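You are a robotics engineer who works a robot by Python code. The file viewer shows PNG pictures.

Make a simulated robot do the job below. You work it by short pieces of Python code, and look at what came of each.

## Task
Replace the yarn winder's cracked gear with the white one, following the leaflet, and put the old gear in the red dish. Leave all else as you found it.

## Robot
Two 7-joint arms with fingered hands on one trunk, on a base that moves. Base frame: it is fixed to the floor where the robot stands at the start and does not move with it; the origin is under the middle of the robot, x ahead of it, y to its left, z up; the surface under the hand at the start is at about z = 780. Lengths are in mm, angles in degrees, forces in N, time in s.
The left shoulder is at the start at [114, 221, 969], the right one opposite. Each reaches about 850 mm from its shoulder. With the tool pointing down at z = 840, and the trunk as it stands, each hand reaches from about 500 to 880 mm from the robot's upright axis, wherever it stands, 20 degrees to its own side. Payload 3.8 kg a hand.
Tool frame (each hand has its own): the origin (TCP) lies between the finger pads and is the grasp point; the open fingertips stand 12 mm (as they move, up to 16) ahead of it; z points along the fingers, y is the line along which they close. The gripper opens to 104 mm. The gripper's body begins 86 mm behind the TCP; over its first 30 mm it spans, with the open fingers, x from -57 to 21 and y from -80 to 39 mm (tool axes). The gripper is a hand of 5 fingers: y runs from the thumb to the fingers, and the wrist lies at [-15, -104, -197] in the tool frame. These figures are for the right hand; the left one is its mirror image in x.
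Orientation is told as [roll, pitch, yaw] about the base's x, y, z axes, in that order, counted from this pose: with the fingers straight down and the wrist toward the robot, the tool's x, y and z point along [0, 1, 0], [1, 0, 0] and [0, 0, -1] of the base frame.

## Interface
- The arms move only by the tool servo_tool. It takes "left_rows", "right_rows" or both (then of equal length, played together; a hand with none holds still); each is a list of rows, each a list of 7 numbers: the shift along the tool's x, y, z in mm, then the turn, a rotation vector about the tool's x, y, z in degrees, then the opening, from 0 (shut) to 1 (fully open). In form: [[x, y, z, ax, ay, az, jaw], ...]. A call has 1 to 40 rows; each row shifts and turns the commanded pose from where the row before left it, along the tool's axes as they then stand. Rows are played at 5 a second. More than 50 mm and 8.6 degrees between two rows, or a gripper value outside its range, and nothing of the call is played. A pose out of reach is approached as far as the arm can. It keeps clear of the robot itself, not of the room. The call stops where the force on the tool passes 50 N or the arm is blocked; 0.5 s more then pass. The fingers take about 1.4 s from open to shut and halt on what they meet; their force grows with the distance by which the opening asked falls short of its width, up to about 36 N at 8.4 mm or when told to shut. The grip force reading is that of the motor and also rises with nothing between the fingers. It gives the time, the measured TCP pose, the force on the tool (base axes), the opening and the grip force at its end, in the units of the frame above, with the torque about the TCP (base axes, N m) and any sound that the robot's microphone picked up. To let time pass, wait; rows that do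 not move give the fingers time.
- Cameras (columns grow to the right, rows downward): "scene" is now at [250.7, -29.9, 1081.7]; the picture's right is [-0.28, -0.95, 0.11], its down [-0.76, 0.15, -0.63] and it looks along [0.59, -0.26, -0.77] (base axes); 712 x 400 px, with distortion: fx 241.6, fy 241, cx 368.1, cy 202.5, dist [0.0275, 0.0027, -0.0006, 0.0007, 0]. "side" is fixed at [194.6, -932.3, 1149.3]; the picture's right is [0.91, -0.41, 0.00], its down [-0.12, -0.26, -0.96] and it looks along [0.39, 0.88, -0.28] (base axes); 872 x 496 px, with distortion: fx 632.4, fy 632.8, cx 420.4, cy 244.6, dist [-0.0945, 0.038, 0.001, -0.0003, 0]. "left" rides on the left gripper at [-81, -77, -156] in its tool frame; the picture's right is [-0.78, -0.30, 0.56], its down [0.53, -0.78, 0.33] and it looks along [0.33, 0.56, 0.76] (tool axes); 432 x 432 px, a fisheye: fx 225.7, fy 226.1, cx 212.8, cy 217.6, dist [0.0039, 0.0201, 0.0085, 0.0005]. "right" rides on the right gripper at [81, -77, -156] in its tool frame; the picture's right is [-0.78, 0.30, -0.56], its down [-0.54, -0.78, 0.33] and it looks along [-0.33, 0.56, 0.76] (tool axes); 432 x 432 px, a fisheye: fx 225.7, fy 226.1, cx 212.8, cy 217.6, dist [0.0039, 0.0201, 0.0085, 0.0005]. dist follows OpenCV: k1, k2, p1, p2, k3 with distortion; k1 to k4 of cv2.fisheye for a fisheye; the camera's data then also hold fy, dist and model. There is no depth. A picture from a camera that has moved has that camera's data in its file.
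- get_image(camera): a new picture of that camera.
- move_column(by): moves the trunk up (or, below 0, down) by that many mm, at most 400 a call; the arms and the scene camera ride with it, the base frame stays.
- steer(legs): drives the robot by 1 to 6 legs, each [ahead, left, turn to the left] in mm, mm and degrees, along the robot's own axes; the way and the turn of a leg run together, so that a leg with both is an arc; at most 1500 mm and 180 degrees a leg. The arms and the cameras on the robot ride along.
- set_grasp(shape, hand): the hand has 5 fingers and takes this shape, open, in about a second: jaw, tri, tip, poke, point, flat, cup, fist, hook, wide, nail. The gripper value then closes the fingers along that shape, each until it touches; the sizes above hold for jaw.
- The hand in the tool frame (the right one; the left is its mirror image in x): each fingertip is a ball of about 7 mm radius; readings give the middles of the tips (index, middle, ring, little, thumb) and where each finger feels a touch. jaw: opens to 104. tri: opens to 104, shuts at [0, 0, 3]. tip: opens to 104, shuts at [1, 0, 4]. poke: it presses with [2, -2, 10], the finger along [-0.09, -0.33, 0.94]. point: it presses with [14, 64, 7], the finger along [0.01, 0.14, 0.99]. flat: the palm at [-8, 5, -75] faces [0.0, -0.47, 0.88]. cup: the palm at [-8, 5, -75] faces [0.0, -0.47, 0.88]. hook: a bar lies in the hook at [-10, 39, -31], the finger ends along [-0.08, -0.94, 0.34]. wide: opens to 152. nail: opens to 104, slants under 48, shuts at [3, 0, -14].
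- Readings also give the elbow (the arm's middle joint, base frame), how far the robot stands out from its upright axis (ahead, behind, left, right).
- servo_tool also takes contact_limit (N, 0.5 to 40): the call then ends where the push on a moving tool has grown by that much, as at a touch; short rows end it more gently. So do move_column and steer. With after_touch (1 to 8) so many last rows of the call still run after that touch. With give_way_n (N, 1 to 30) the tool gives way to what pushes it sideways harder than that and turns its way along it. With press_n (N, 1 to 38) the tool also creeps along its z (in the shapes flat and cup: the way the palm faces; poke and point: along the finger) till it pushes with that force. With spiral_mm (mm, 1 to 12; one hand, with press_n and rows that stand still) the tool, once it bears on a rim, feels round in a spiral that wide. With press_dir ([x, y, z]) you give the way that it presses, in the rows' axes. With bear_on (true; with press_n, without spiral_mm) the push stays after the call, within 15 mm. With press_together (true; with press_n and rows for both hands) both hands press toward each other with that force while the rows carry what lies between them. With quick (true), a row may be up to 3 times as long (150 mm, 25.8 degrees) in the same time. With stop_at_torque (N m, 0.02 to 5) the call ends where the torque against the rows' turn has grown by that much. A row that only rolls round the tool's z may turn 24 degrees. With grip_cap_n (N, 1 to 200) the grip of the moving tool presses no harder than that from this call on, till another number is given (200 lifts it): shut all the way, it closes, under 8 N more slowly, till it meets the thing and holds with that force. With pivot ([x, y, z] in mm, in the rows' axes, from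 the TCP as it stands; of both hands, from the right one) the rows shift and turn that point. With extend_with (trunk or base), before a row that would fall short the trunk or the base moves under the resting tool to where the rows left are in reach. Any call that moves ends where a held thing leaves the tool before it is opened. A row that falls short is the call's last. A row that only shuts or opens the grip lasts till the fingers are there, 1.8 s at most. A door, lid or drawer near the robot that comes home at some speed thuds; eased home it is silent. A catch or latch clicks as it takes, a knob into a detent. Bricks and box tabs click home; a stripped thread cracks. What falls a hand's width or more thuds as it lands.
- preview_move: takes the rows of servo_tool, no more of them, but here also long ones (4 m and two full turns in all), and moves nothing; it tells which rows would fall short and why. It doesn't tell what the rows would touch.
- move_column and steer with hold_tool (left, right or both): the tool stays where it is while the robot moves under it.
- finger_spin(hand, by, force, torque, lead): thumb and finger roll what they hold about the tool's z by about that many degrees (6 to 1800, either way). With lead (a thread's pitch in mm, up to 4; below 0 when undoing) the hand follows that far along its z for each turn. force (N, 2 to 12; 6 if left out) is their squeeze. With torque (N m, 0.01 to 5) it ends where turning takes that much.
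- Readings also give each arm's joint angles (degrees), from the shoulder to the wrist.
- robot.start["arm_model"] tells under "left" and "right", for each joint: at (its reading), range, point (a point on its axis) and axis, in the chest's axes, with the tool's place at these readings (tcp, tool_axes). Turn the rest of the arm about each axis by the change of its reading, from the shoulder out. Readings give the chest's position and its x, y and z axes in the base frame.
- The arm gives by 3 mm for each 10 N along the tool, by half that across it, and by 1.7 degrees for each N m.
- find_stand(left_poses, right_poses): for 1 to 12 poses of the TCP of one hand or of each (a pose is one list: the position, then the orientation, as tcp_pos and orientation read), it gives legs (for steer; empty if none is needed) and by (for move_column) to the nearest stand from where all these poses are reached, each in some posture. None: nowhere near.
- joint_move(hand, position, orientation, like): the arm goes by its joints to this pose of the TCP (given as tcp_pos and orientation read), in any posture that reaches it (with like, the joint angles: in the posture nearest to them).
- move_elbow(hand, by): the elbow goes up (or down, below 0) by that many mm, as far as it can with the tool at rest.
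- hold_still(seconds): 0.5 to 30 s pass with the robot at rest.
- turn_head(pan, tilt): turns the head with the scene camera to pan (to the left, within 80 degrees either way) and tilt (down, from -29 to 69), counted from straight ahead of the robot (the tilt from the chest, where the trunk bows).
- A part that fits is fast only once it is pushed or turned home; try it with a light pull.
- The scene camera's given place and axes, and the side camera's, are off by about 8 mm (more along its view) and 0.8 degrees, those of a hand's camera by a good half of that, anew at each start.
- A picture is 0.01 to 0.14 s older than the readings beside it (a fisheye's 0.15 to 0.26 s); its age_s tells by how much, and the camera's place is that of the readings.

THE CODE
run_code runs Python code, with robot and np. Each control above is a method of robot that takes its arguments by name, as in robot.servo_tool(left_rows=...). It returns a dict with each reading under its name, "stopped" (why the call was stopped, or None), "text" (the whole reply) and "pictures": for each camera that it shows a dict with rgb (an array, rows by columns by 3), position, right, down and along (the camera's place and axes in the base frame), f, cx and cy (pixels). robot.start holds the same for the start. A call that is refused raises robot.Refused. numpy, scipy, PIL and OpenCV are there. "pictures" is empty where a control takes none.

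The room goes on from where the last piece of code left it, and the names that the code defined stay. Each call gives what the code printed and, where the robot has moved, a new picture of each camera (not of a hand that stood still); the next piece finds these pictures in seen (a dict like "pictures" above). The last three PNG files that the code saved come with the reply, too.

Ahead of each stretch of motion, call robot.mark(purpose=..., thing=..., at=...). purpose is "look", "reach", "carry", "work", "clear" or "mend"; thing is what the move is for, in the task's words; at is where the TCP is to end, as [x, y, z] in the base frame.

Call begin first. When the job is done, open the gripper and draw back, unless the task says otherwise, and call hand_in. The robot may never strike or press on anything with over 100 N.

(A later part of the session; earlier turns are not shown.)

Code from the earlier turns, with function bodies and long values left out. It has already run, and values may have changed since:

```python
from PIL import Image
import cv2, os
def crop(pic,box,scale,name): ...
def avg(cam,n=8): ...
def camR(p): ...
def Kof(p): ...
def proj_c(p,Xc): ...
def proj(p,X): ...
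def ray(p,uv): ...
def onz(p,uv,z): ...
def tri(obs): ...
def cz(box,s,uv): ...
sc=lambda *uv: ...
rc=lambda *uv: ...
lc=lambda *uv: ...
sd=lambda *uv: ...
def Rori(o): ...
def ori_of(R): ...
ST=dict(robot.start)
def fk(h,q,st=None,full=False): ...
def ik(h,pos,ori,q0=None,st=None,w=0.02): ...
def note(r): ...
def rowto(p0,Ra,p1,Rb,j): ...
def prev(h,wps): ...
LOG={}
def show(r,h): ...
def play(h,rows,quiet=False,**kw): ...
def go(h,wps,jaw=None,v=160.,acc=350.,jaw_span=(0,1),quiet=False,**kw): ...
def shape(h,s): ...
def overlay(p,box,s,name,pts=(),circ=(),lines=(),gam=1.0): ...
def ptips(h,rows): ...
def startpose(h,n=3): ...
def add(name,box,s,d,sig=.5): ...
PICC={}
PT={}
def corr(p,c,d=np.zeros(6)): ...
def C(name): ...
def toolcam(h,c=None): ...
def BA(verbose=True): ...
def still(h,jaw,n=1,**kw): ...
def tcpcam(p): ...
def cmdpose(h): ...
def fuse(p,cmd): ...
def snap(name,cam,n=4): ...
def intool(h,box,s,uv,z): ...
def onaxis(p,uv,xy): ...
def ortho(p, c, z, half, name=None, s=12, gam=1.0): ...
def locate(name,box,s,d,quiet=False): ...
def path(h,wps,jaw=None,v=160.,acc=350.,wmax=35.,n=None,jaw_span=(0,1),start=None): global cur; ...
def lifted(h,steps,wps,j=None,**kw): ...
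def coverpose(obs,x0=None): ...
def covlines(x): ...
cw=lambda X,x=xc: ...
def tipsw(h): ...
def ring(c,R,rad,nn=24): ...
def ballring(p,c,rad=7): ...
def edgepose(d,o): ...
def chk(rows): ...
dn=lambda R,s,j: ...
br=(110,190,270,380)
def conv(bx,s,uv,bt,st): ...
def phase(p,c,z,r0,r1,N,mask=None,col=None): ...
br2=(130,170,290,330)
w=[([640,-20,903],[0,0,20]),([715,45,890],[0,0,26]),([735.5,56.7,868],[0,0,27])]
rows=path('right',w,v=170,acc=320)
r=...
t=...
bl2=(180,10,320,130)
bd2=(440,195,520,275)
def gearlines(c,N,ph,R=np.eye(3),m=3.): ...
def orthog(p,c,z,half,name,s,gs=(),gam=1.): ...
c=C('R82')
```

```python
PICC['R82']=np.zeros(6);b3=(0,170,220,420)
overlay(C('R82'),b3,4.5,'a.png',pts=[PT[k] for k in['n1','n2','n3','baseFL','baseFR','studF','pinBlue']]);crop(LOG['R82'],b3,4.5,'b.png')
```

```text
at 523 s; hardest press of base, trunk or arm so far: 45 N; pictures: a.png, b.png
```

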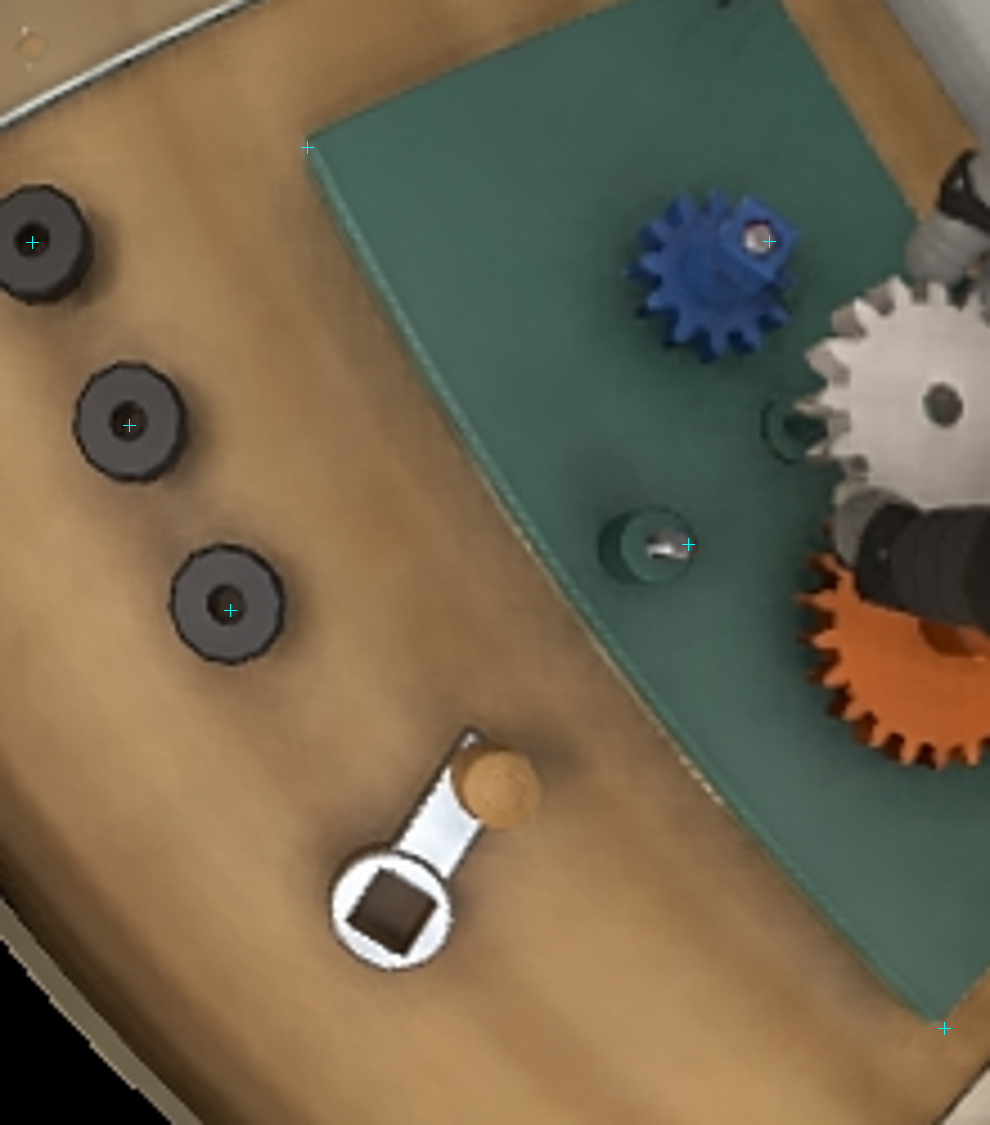

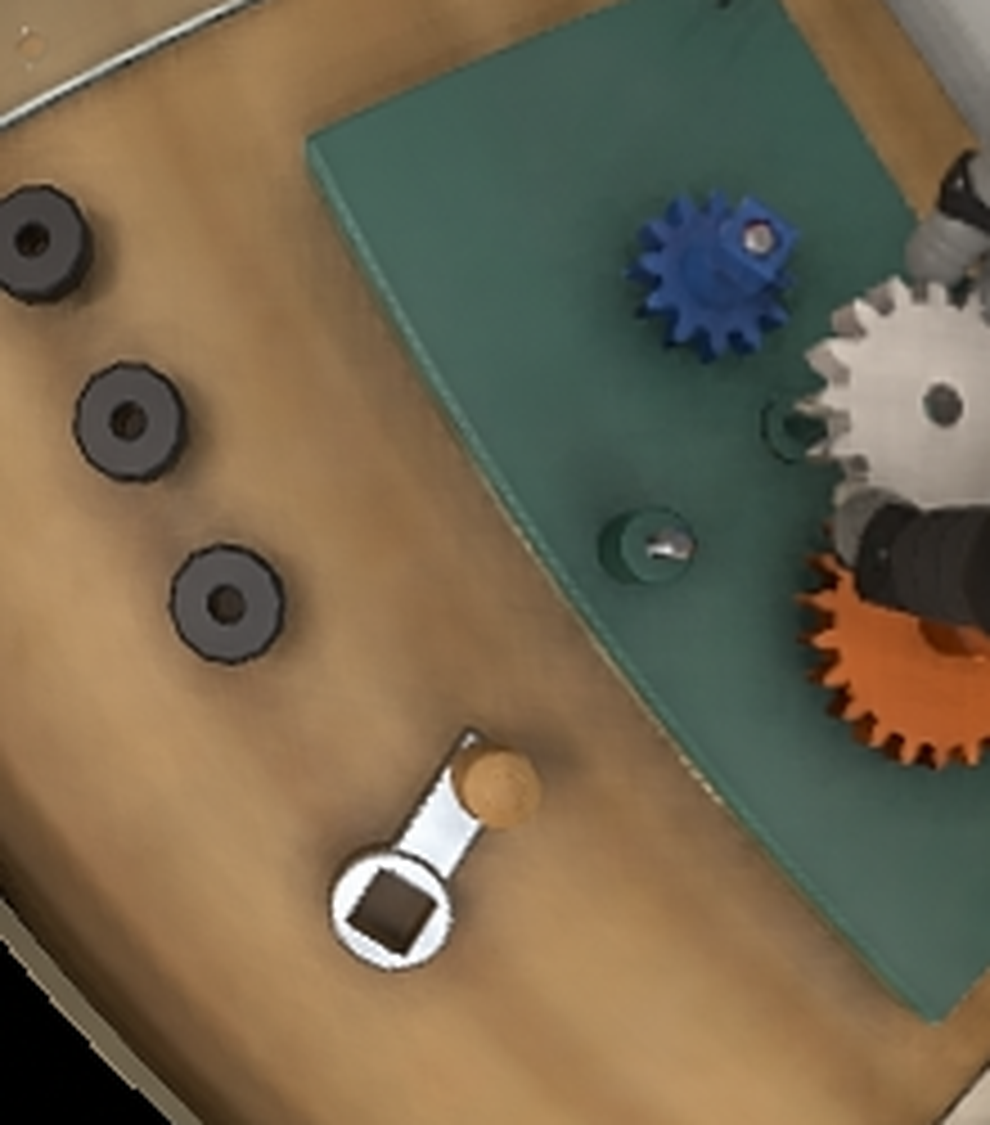

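```python
hw=intool('right',br,6,(597,419),2.5);print(hw)
oM=[0,0,33];Rm=Rori(oM);tg=np.array([737.7,56.8,0])-Rm@np.array([hw[0],hw[1],0])-[1.5,0,0];tg[2]=844;print(tg)
print(prev('right',[(tg,oM),(tg-[0,0,21],oM),(tg-[0,0,31],[0,0,25])]))
rows=path('right',[(tg+[0,0,8],oM),(tg,oM)],v=50,acc=120)+[[0,0,0,0,0,0,.36]]*2
r=play('right',rows)
snap('R83','right',10);snap('L83','left',8);snap('D83','side',8);snap('S83','scene',8)
overlay(C('R83'),br2,6.5,'a.png');crop(LOG['D83'],bd2,12,'b.png');crop(LOG['L83'],bl2,8,'c.png')
print([LOG[k].get('age_s') for k in['R83','L83','D83']])
```

```text
[-3.39 -2.86  2.5 ]
[736.75  61.2  844.  ]
every row is in reach
right fingertips at the last pose, as now bent (base frame): [[759.0, 80.0, 809.0], [766.0, 66.0, 809.0], [743.0, 36.0, 879.0], [748.0, 26.0, 883.0], [710.0, 50.0, 810.0]]
stopped: None | t 524.5
right pos [736.9, 60.4, 843.0] ori [-0.1, -0.2, 32.7] F [0.1, -0.1, -0.6] M [0.0, 0.02, -0.02] w 40.2 ff 8.1
  tips [[9.1, 27.7, 3.4], [-8.7, 27.5, 5.1], [-25.3, -4.6, -65.6], [-37.3, -5.0, -69.6], [-0.1, -28.5, 3.2]] q [111.7, 4.2, -75.7, 49.5, -106.8, 64.8, -167.4]
  > left_mean force: [-0.25, -0.39, -0.3]
  > left_touch: [[-3.0, 7.8, -12.7], -, -, -, [-2.3, -8.7, -14.5]]
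  > right_mean force: [0.16, 0.13, -0.21]
  > right_touch: [[7.0, 23.4, 4.0], [-8.1, 25.0, 4.8], -, -, [0.4, -25.9, 5.1]]
  > right joints allow a turn about the tool's z of: [60.0, 0.0]
  > hardest press of base, trunk or arm so far: 45 N
R83 cmd [736.8  61.2 844. ] [ 0.    0.01 32.99] cam-says [735.88  60.5  843.32]
L83 cmd [655.75 290.1  830.95] [ -0.12   0.11 -44.98] cam-says [656.01 290.84 830.75]
[0.187, 0.239, 0.118]
at 525 s; hardest press of base, trunk or arm so far: 45 N; pictures: scene, right, side, a.png, b.png, c.png
```

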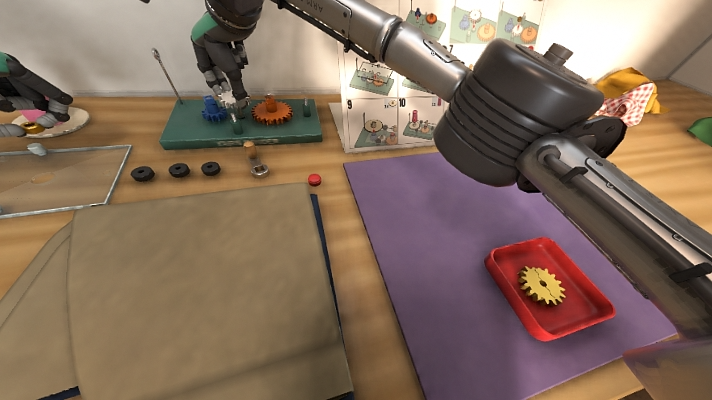

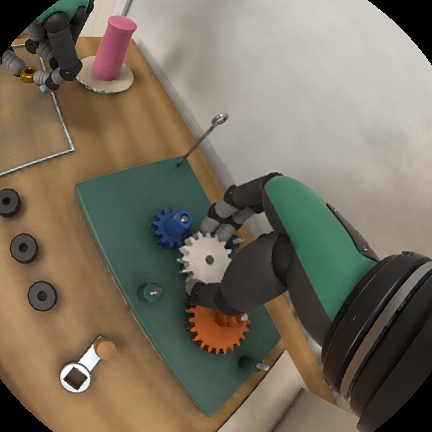

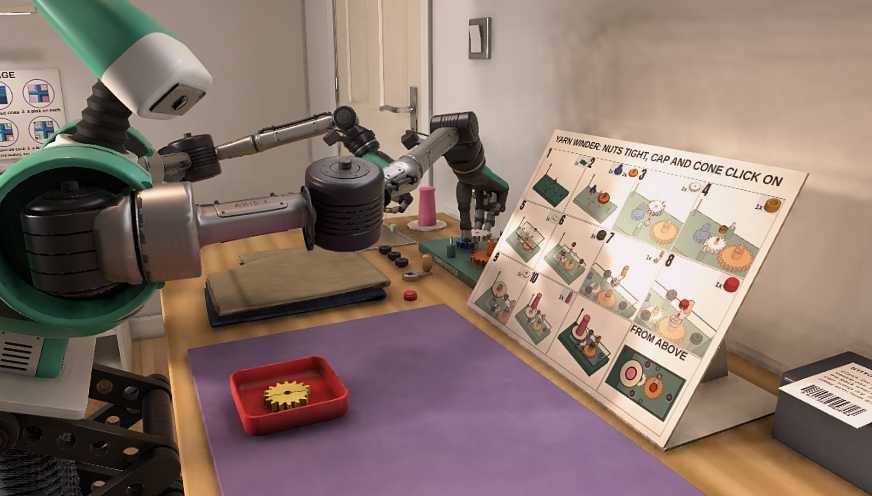

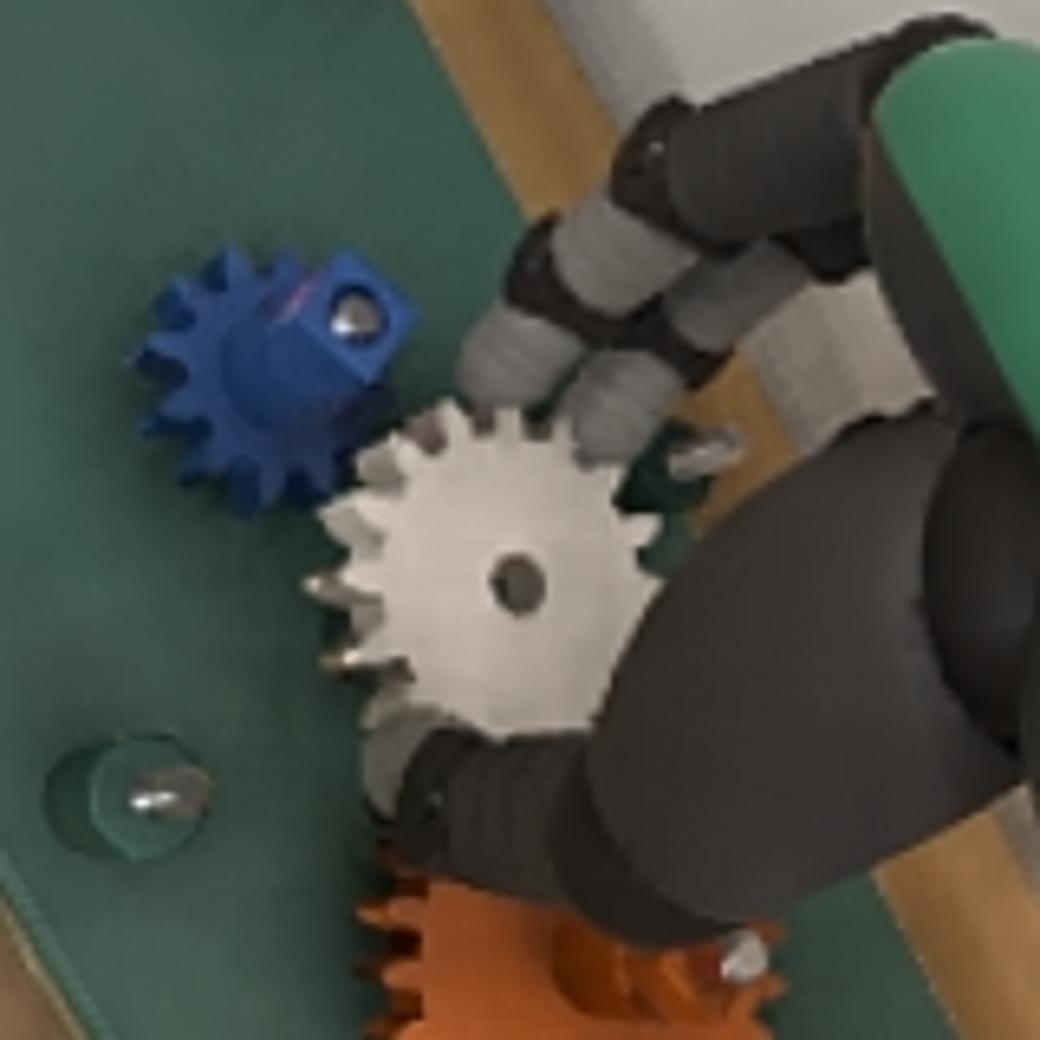

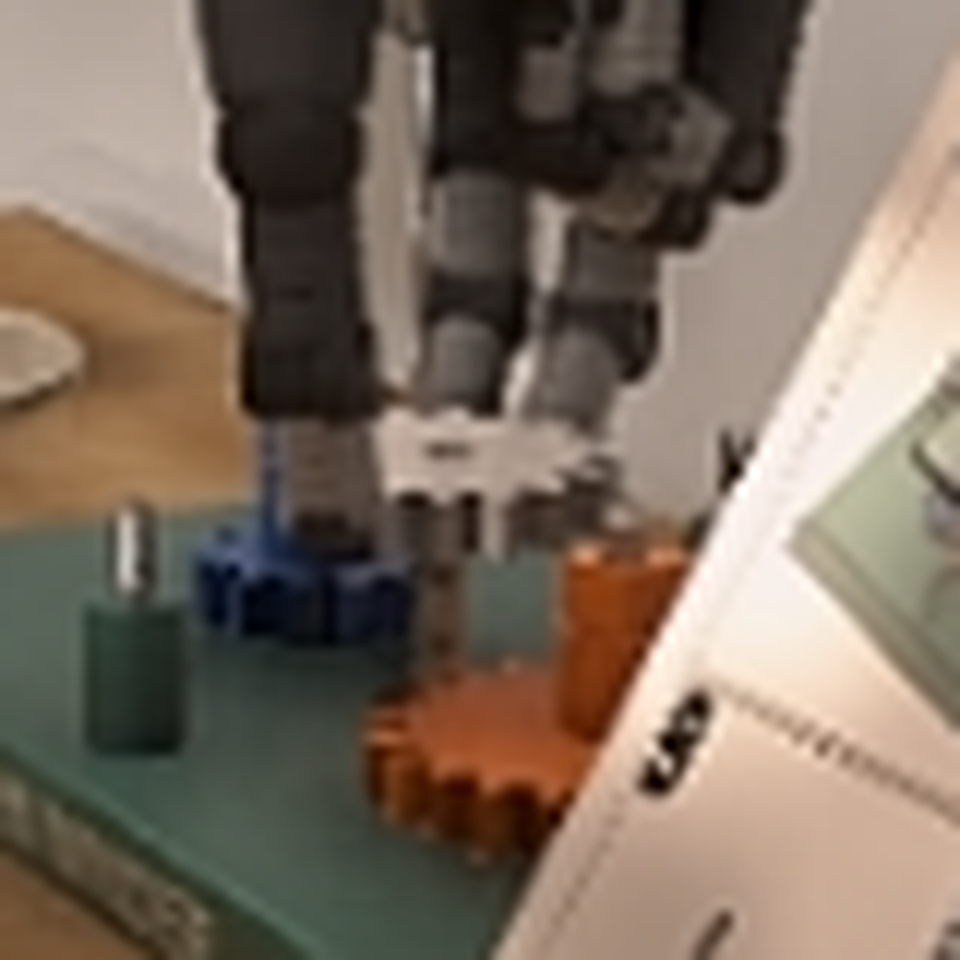

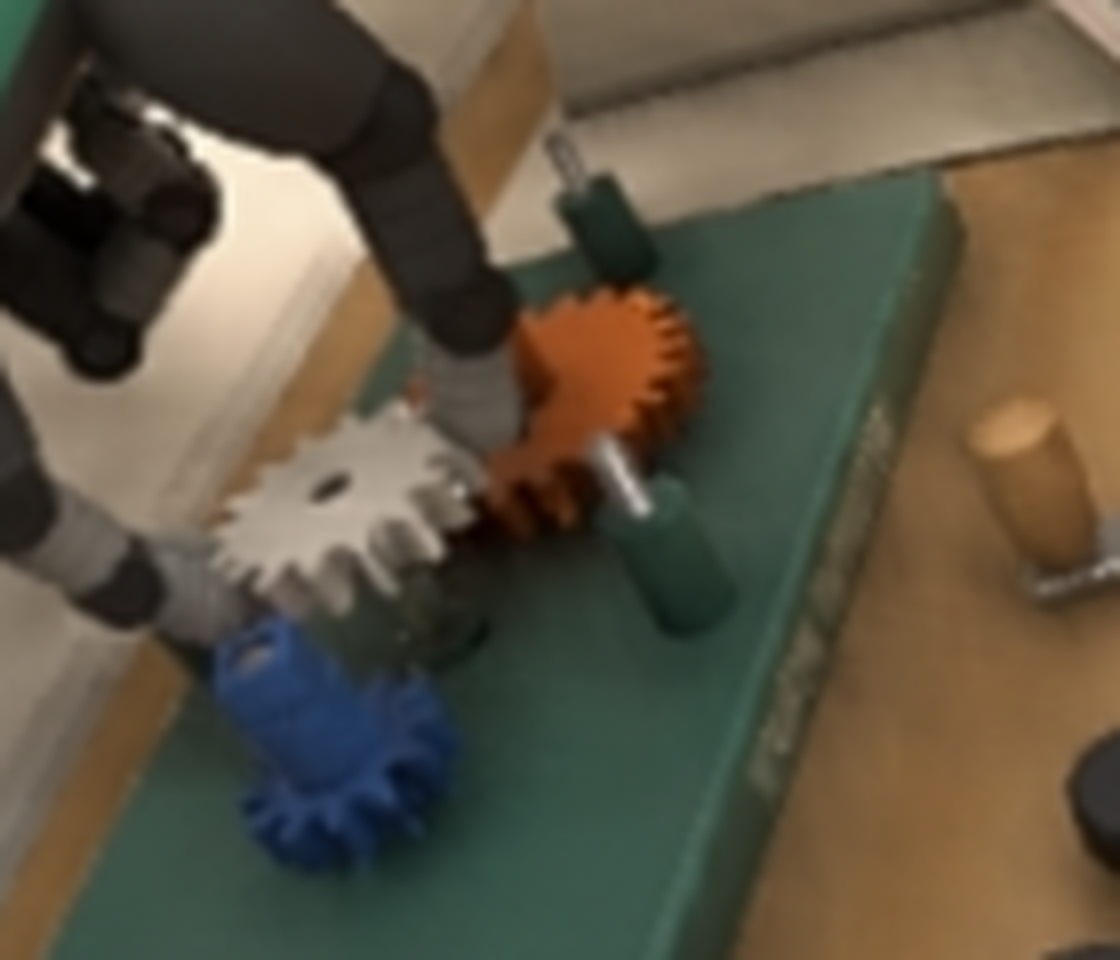

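```python
t,Rt=locate('R83',br2,6.5,{'studF':(188,790),'studB':(728,443),'pinBlue':(356,313),'pinO':(743,957)})
PICC['L83']=PICC['L82']
oL=(C('L83'),cz(bl2,8,(329,487)));oD=(C('D83'),cz(bd2,12,(448,450)));oR=(C('R83'),cz(br2,6.5,(518,584)))
print('hole',tri([oL,oD,oR]),tri([oL,oD]),tri([oR,oD]),tri([oL,oR]))
for z in [838,840,842]:
    print(z,onz(*oL,z),onz(*oD,z),onz(*oR,z))
print('pin rays',onz(C('L82'),cz(bl2,8,(378,543)),825.5),onz(C('D82'),cz(bd2,12,(440,537)),825.5))
overlay(C('D83'),bd2,12,'a.png',lines=[(np.array([737.7,56.8,800]),np.array([737.7,56.8,845]))])
overlay(C('L82'),bl2,8,'b.png',lines=[(np.array([737.7,56.8,800]),np.array([737.7,56.8,845]))])
overlay(C('L83'),bl2,8,'c.png',lines=[(np.array([737.7,56.8,800]),np.array([737.7,56.8,845]))])
```

```text
R83 shift [ 2.03  0.42 -0.1   0.03 -0.11  0.02] res px [ 0.  -0.5  0.4 -0.4  0.3  0.8 -0.4 -0.4]
  true TCP [738.93  61.36 843.68] [-0.09 -0.16 32.92]  minus cmd [ 2.13  0.16 -0.32]
hole (array([739.4 ,  56.32, 839.57]), [0.9, 1.1, 0.3]) (array([739.29,  55.98, 839.53]), [1.0, 1.0]) (array([739.56,  56.64, 838.79]), [0.5, 0.5]) (array([738.91,  56.85, 840.87]), [0.1, 0.1])
838 [743.   52.1 838. ] [740.03  58.34 838.  ] [740.72  56.32 838.  ]
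840 [740.3   55.37 840.  ] [736.48  51.94 840.  ] [739.35  56.66 840.  ]
842 [737.59  58.63 842.  ] [732.93  45.54 842.  ] [737.98  57.   842.  ]
pin rays [738.91  55.36 825.5 ] [736.63  54.38 825.5 ]
at 525 s; hardest press of base, trunk or arm so far: 45 N; pictures: a.png, b.png, c.png
```

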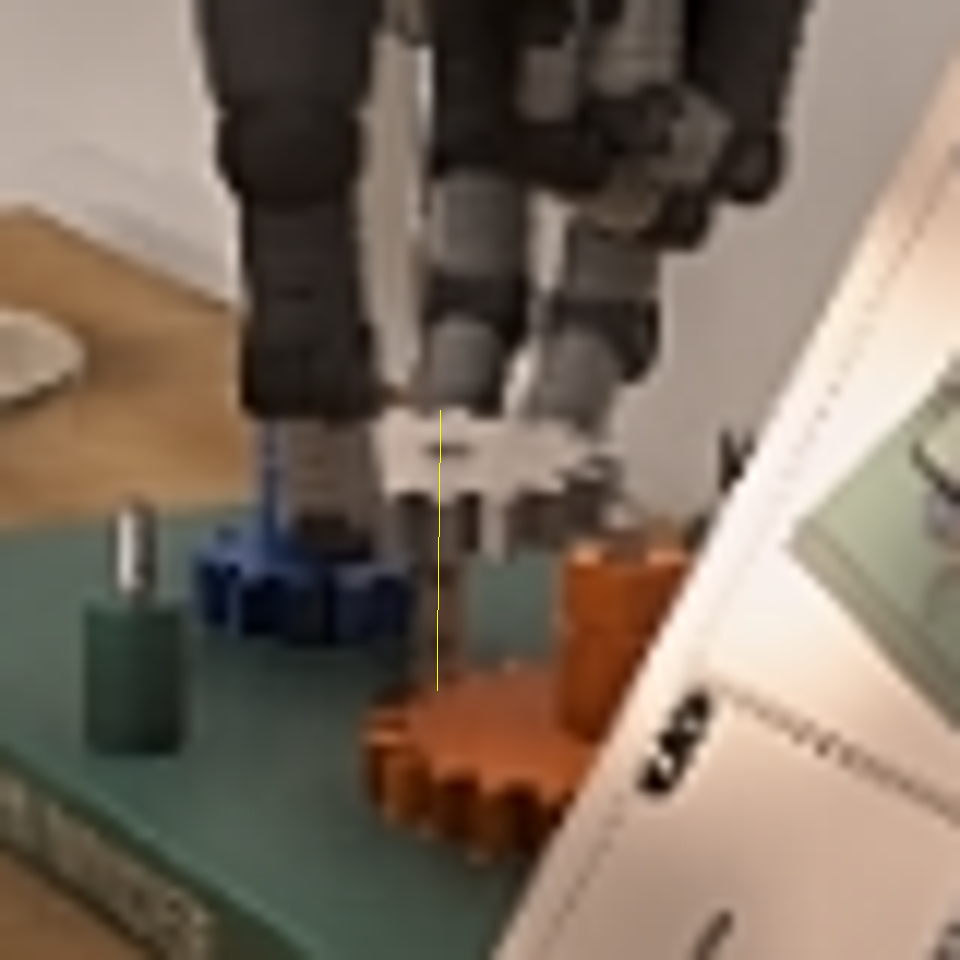

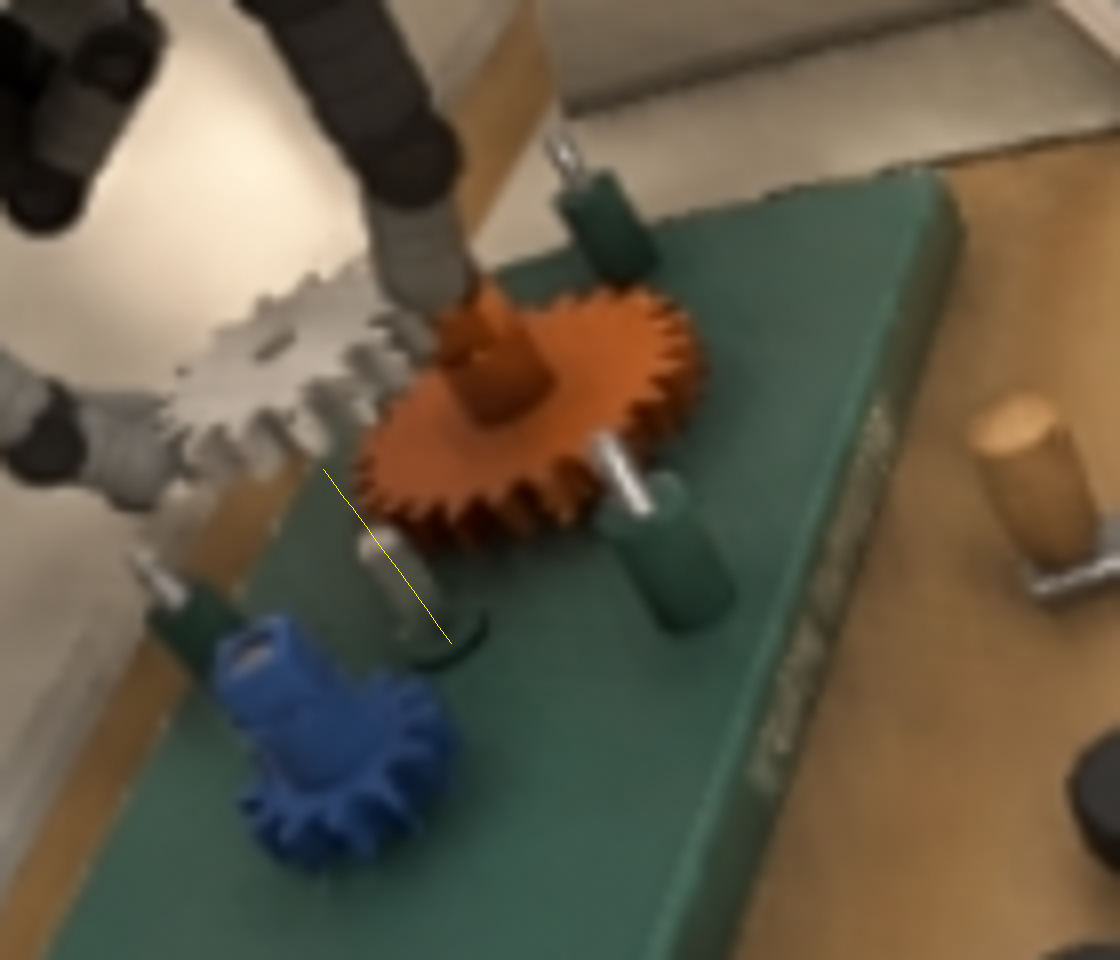

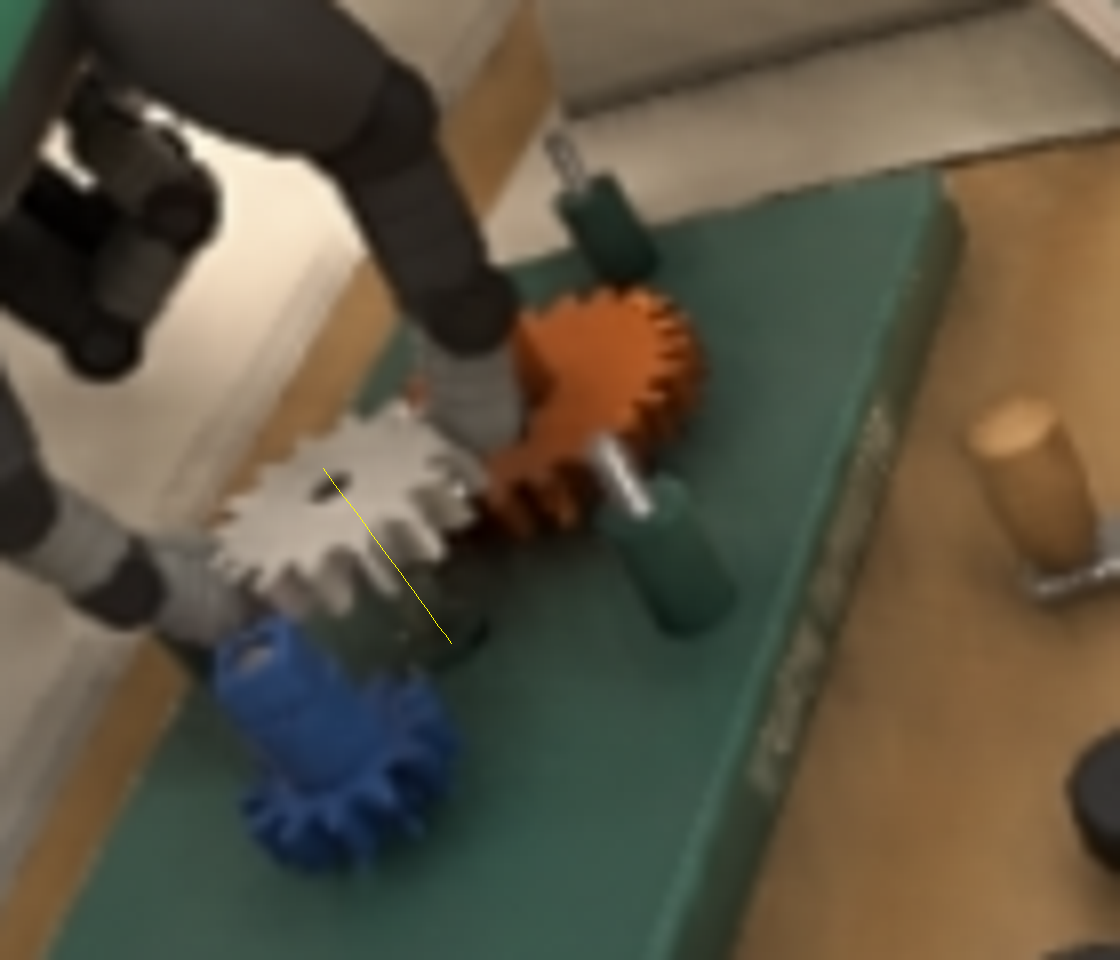

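```python
p,R=cmdpose('right');mv=lambda R,d,j:[*map(float,R.T@np.array(d,float)),0,0,0,j]
r=play('right',[mv(R,[-1.1,0.3,-1],.36)]+[mv(R,[0,0,-1.5],.36)]*4+[mv(R,[0,0,-2.5],.36)]*2+[mv(R,[0,0,-1.3],.36)]*5,contact_limit=3)
snap('R84','right',10);snap('L84','left',8);snap('D84','side',8)
overlay(C('R84'),br2,6.5,'a.png');crop(LOG['D84'],bd2,12,'b.png');crop(LOG['L84'],bl2,8,'c.png')
```

```text
stopped: None | t 527.3
right pos [735.9, 60.6, 825.0] ori [-0.1, -0.2, 32.7] F [-0.2, -0.3, 0.2] M [0.0, -0.01, -0.01] w 41.0 ff 8.6
  tips [[9.1, 27.7, 3.4], [-9.4, 28.2, 3.7], [-25.3, -4.6, -65.6], [-37.3, -5.0, -69.6], [0.5, -28.7, 2.6]] q [110.1, 4.9, -76.6, 50.9, -107.7, 63.3, -166.4]
  > left_touch: [[-3.4, 8.1, -14.2], -, -, -, [-2.1, -9.3, -14.9]]
  > right_touch: [[7.1, 22.5, 4.0], [-8.5, 25.0, 3.7], -, -, [1.4, -25.7, 4.8]]
  > right joints allow a turn about the tool's z of: [60.0, 0.0]
  > hardest press of base, trunk or arm so far: 45 N
R84 cmd [735.6   61.55 825.  ] [ 0.    0.   32.99] cam-says [735.26  60.84 823.77]
L84 cmd [655.75 290.1  830.95] [ -0.12   0.11 -44.98] cam-says [655.9  290.85 830.74]
at 527 s; hardest press of base, trunk or arm so far: 45 N; pictures: scene, right, side, a.png, b.png, c.png
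```

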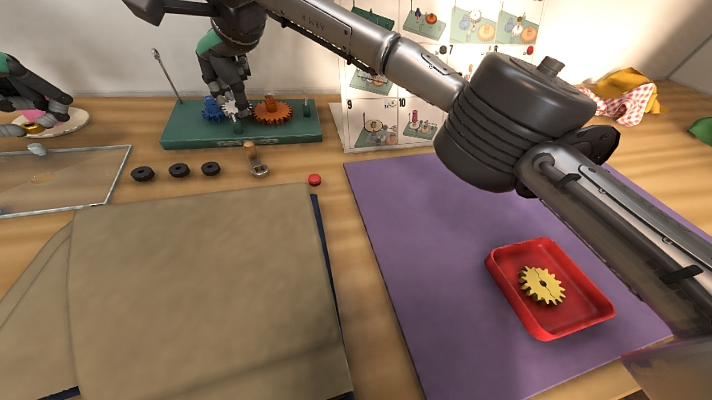

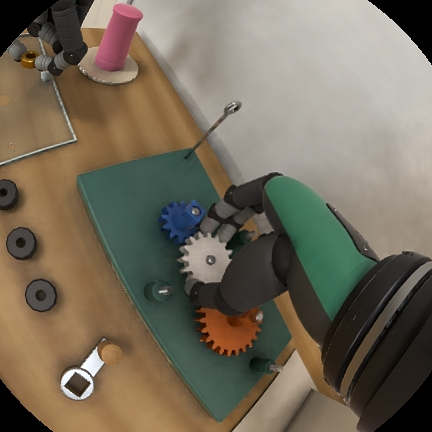

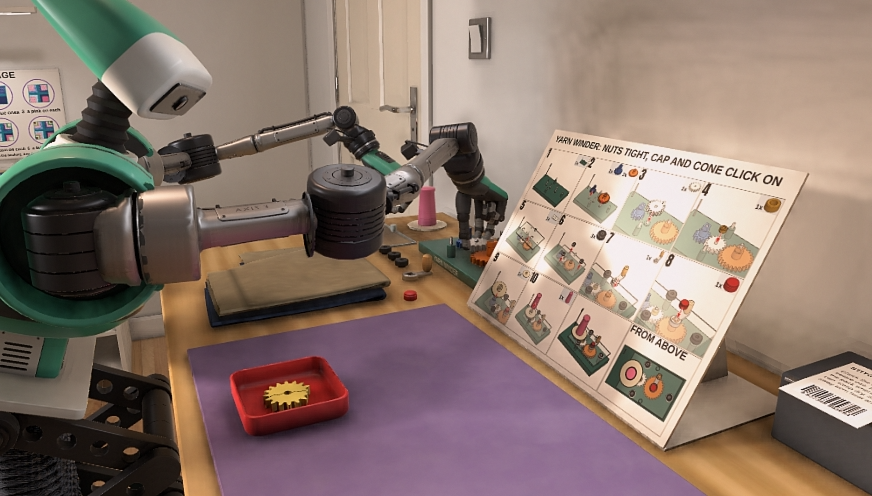

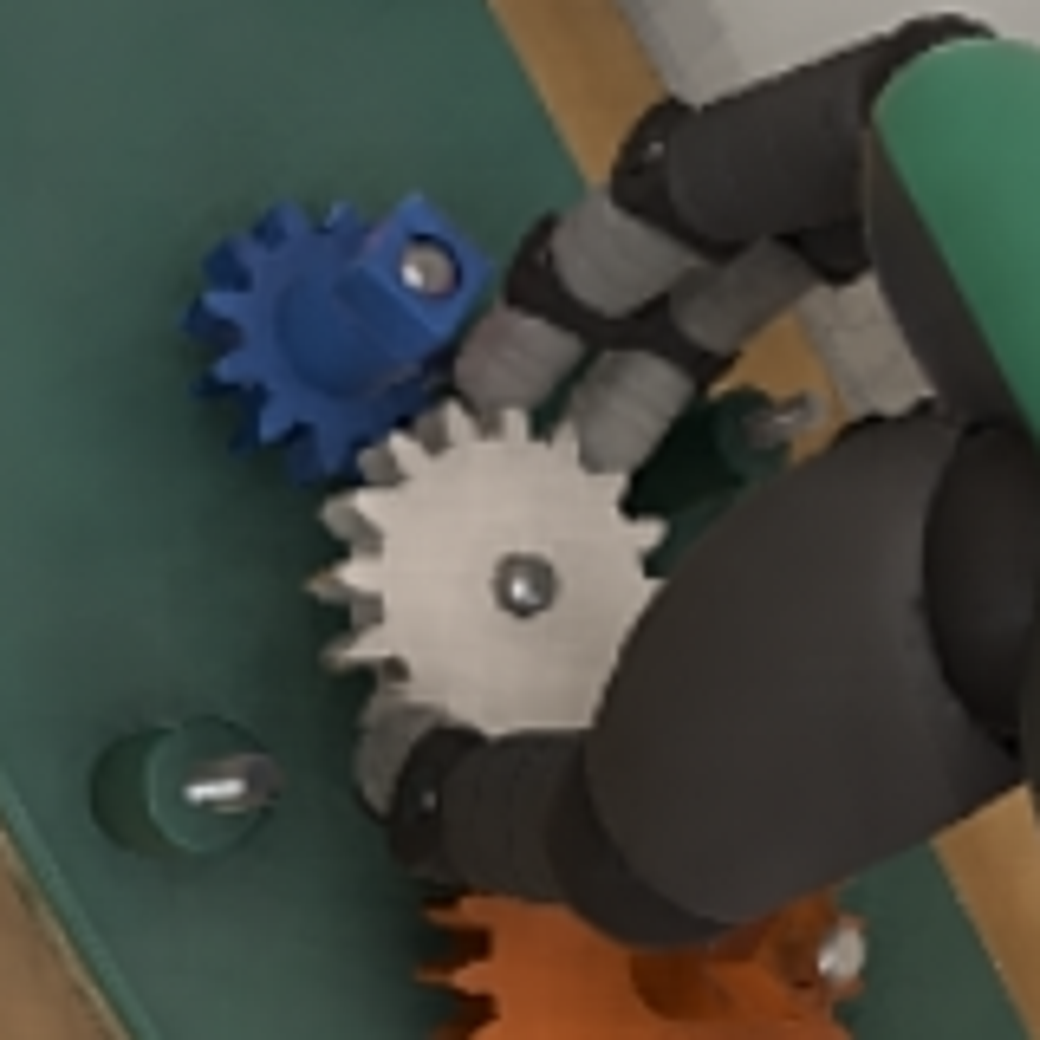

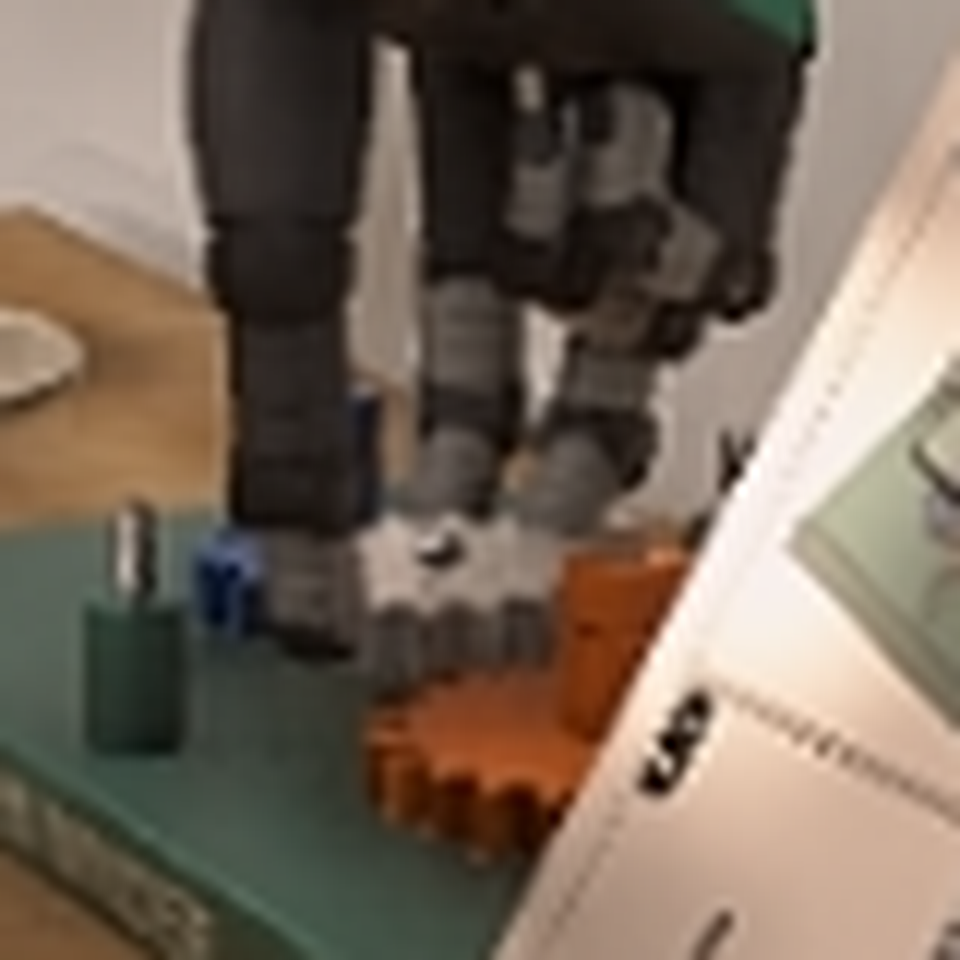

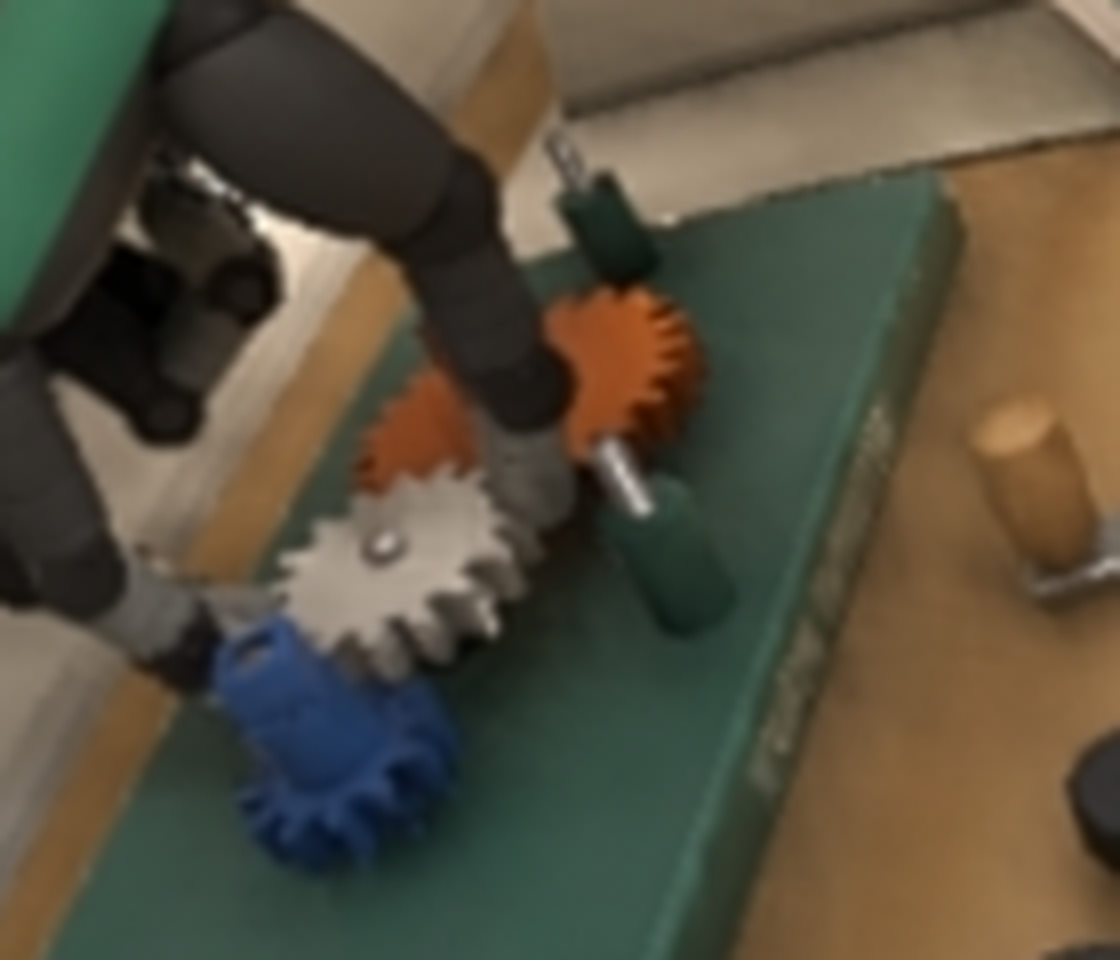

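```python
robot.mark(purpose='work',thing='white gear',at=[736,61,815])
r=play('right',[[0,0,1.0,0,0,0,.36]]+[[0,0,0.2,0,0,2.5,.36]]*3+[[0,0,1.5,0,0,0,.36]]*4+[[0,0,1,0,0,0,.36]]*5,contact_limit=3,pivot=[-3.9,-2.3,0])
snap('R85','right',10);snap('L85','left',8);snap('D85','side',8)
overlay(C('R85'),br2,6.5,'a.png');crop(LOG['D85'],bd2,12,'b.png');crop(LOG['L85'],bl2,8,'c.png')
```

```text
stopped: stopped in row 13 (right hand): the force on the tool changed by as much as was asked; the commanded pose now lies on the row's line, as far along as the tool got | t 530.6
right pos [736.6, 61.0, 816.3] ori [0.1, 0.0, 25.5] F [-0.3, -0.4, 2.2] M [0.02, -0.01, 0.04] w 42.0 ff 8.2
  tips [[9.1, 27.7, 3.4], [-8.2, 28.1, 3.7], [-25.3, -4.6, -65.6], [-37.3, -5.0, -69.6], [0.3, -29.1, 3.7]] q [110.1, 4.8, -79.1, 52.7, -111.9, 63.6, -155.7]
  > left_touch: [[-2.7, 7.5, -13.7], -, -, -, [-2.3, -8.9, -15.3]]
  > right_touch: [[6.6, 23.1, 3.6], [-6.2, 24.8, 4.4], -, -, [0.6, -26.0, 3.9]]
  > right joints allow a turn about the tool's z of: [60.0, -10.0]
  > hardest press of base, trunk or arm so far: 45 N
  > stopped in row 13 (right hand): the force on the tool changed by as much as was asked; the commanded pose now lies on the row's line, as far along as the tool got
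R85 cmd [736.3  61.5 815. ] [ 0.    0.01 25.49] cam-says [736.2   62.72 814.32]
L85 cmd [655.75 290.1  831.  ] [ -0.12   0.11 -44.98] cam-says [656.79 291.   830.61]
at 531 s; hardest press of base, trunk or arm so far: 45 N; pictures: scene, right, side, a.png, b.png, c.png
```

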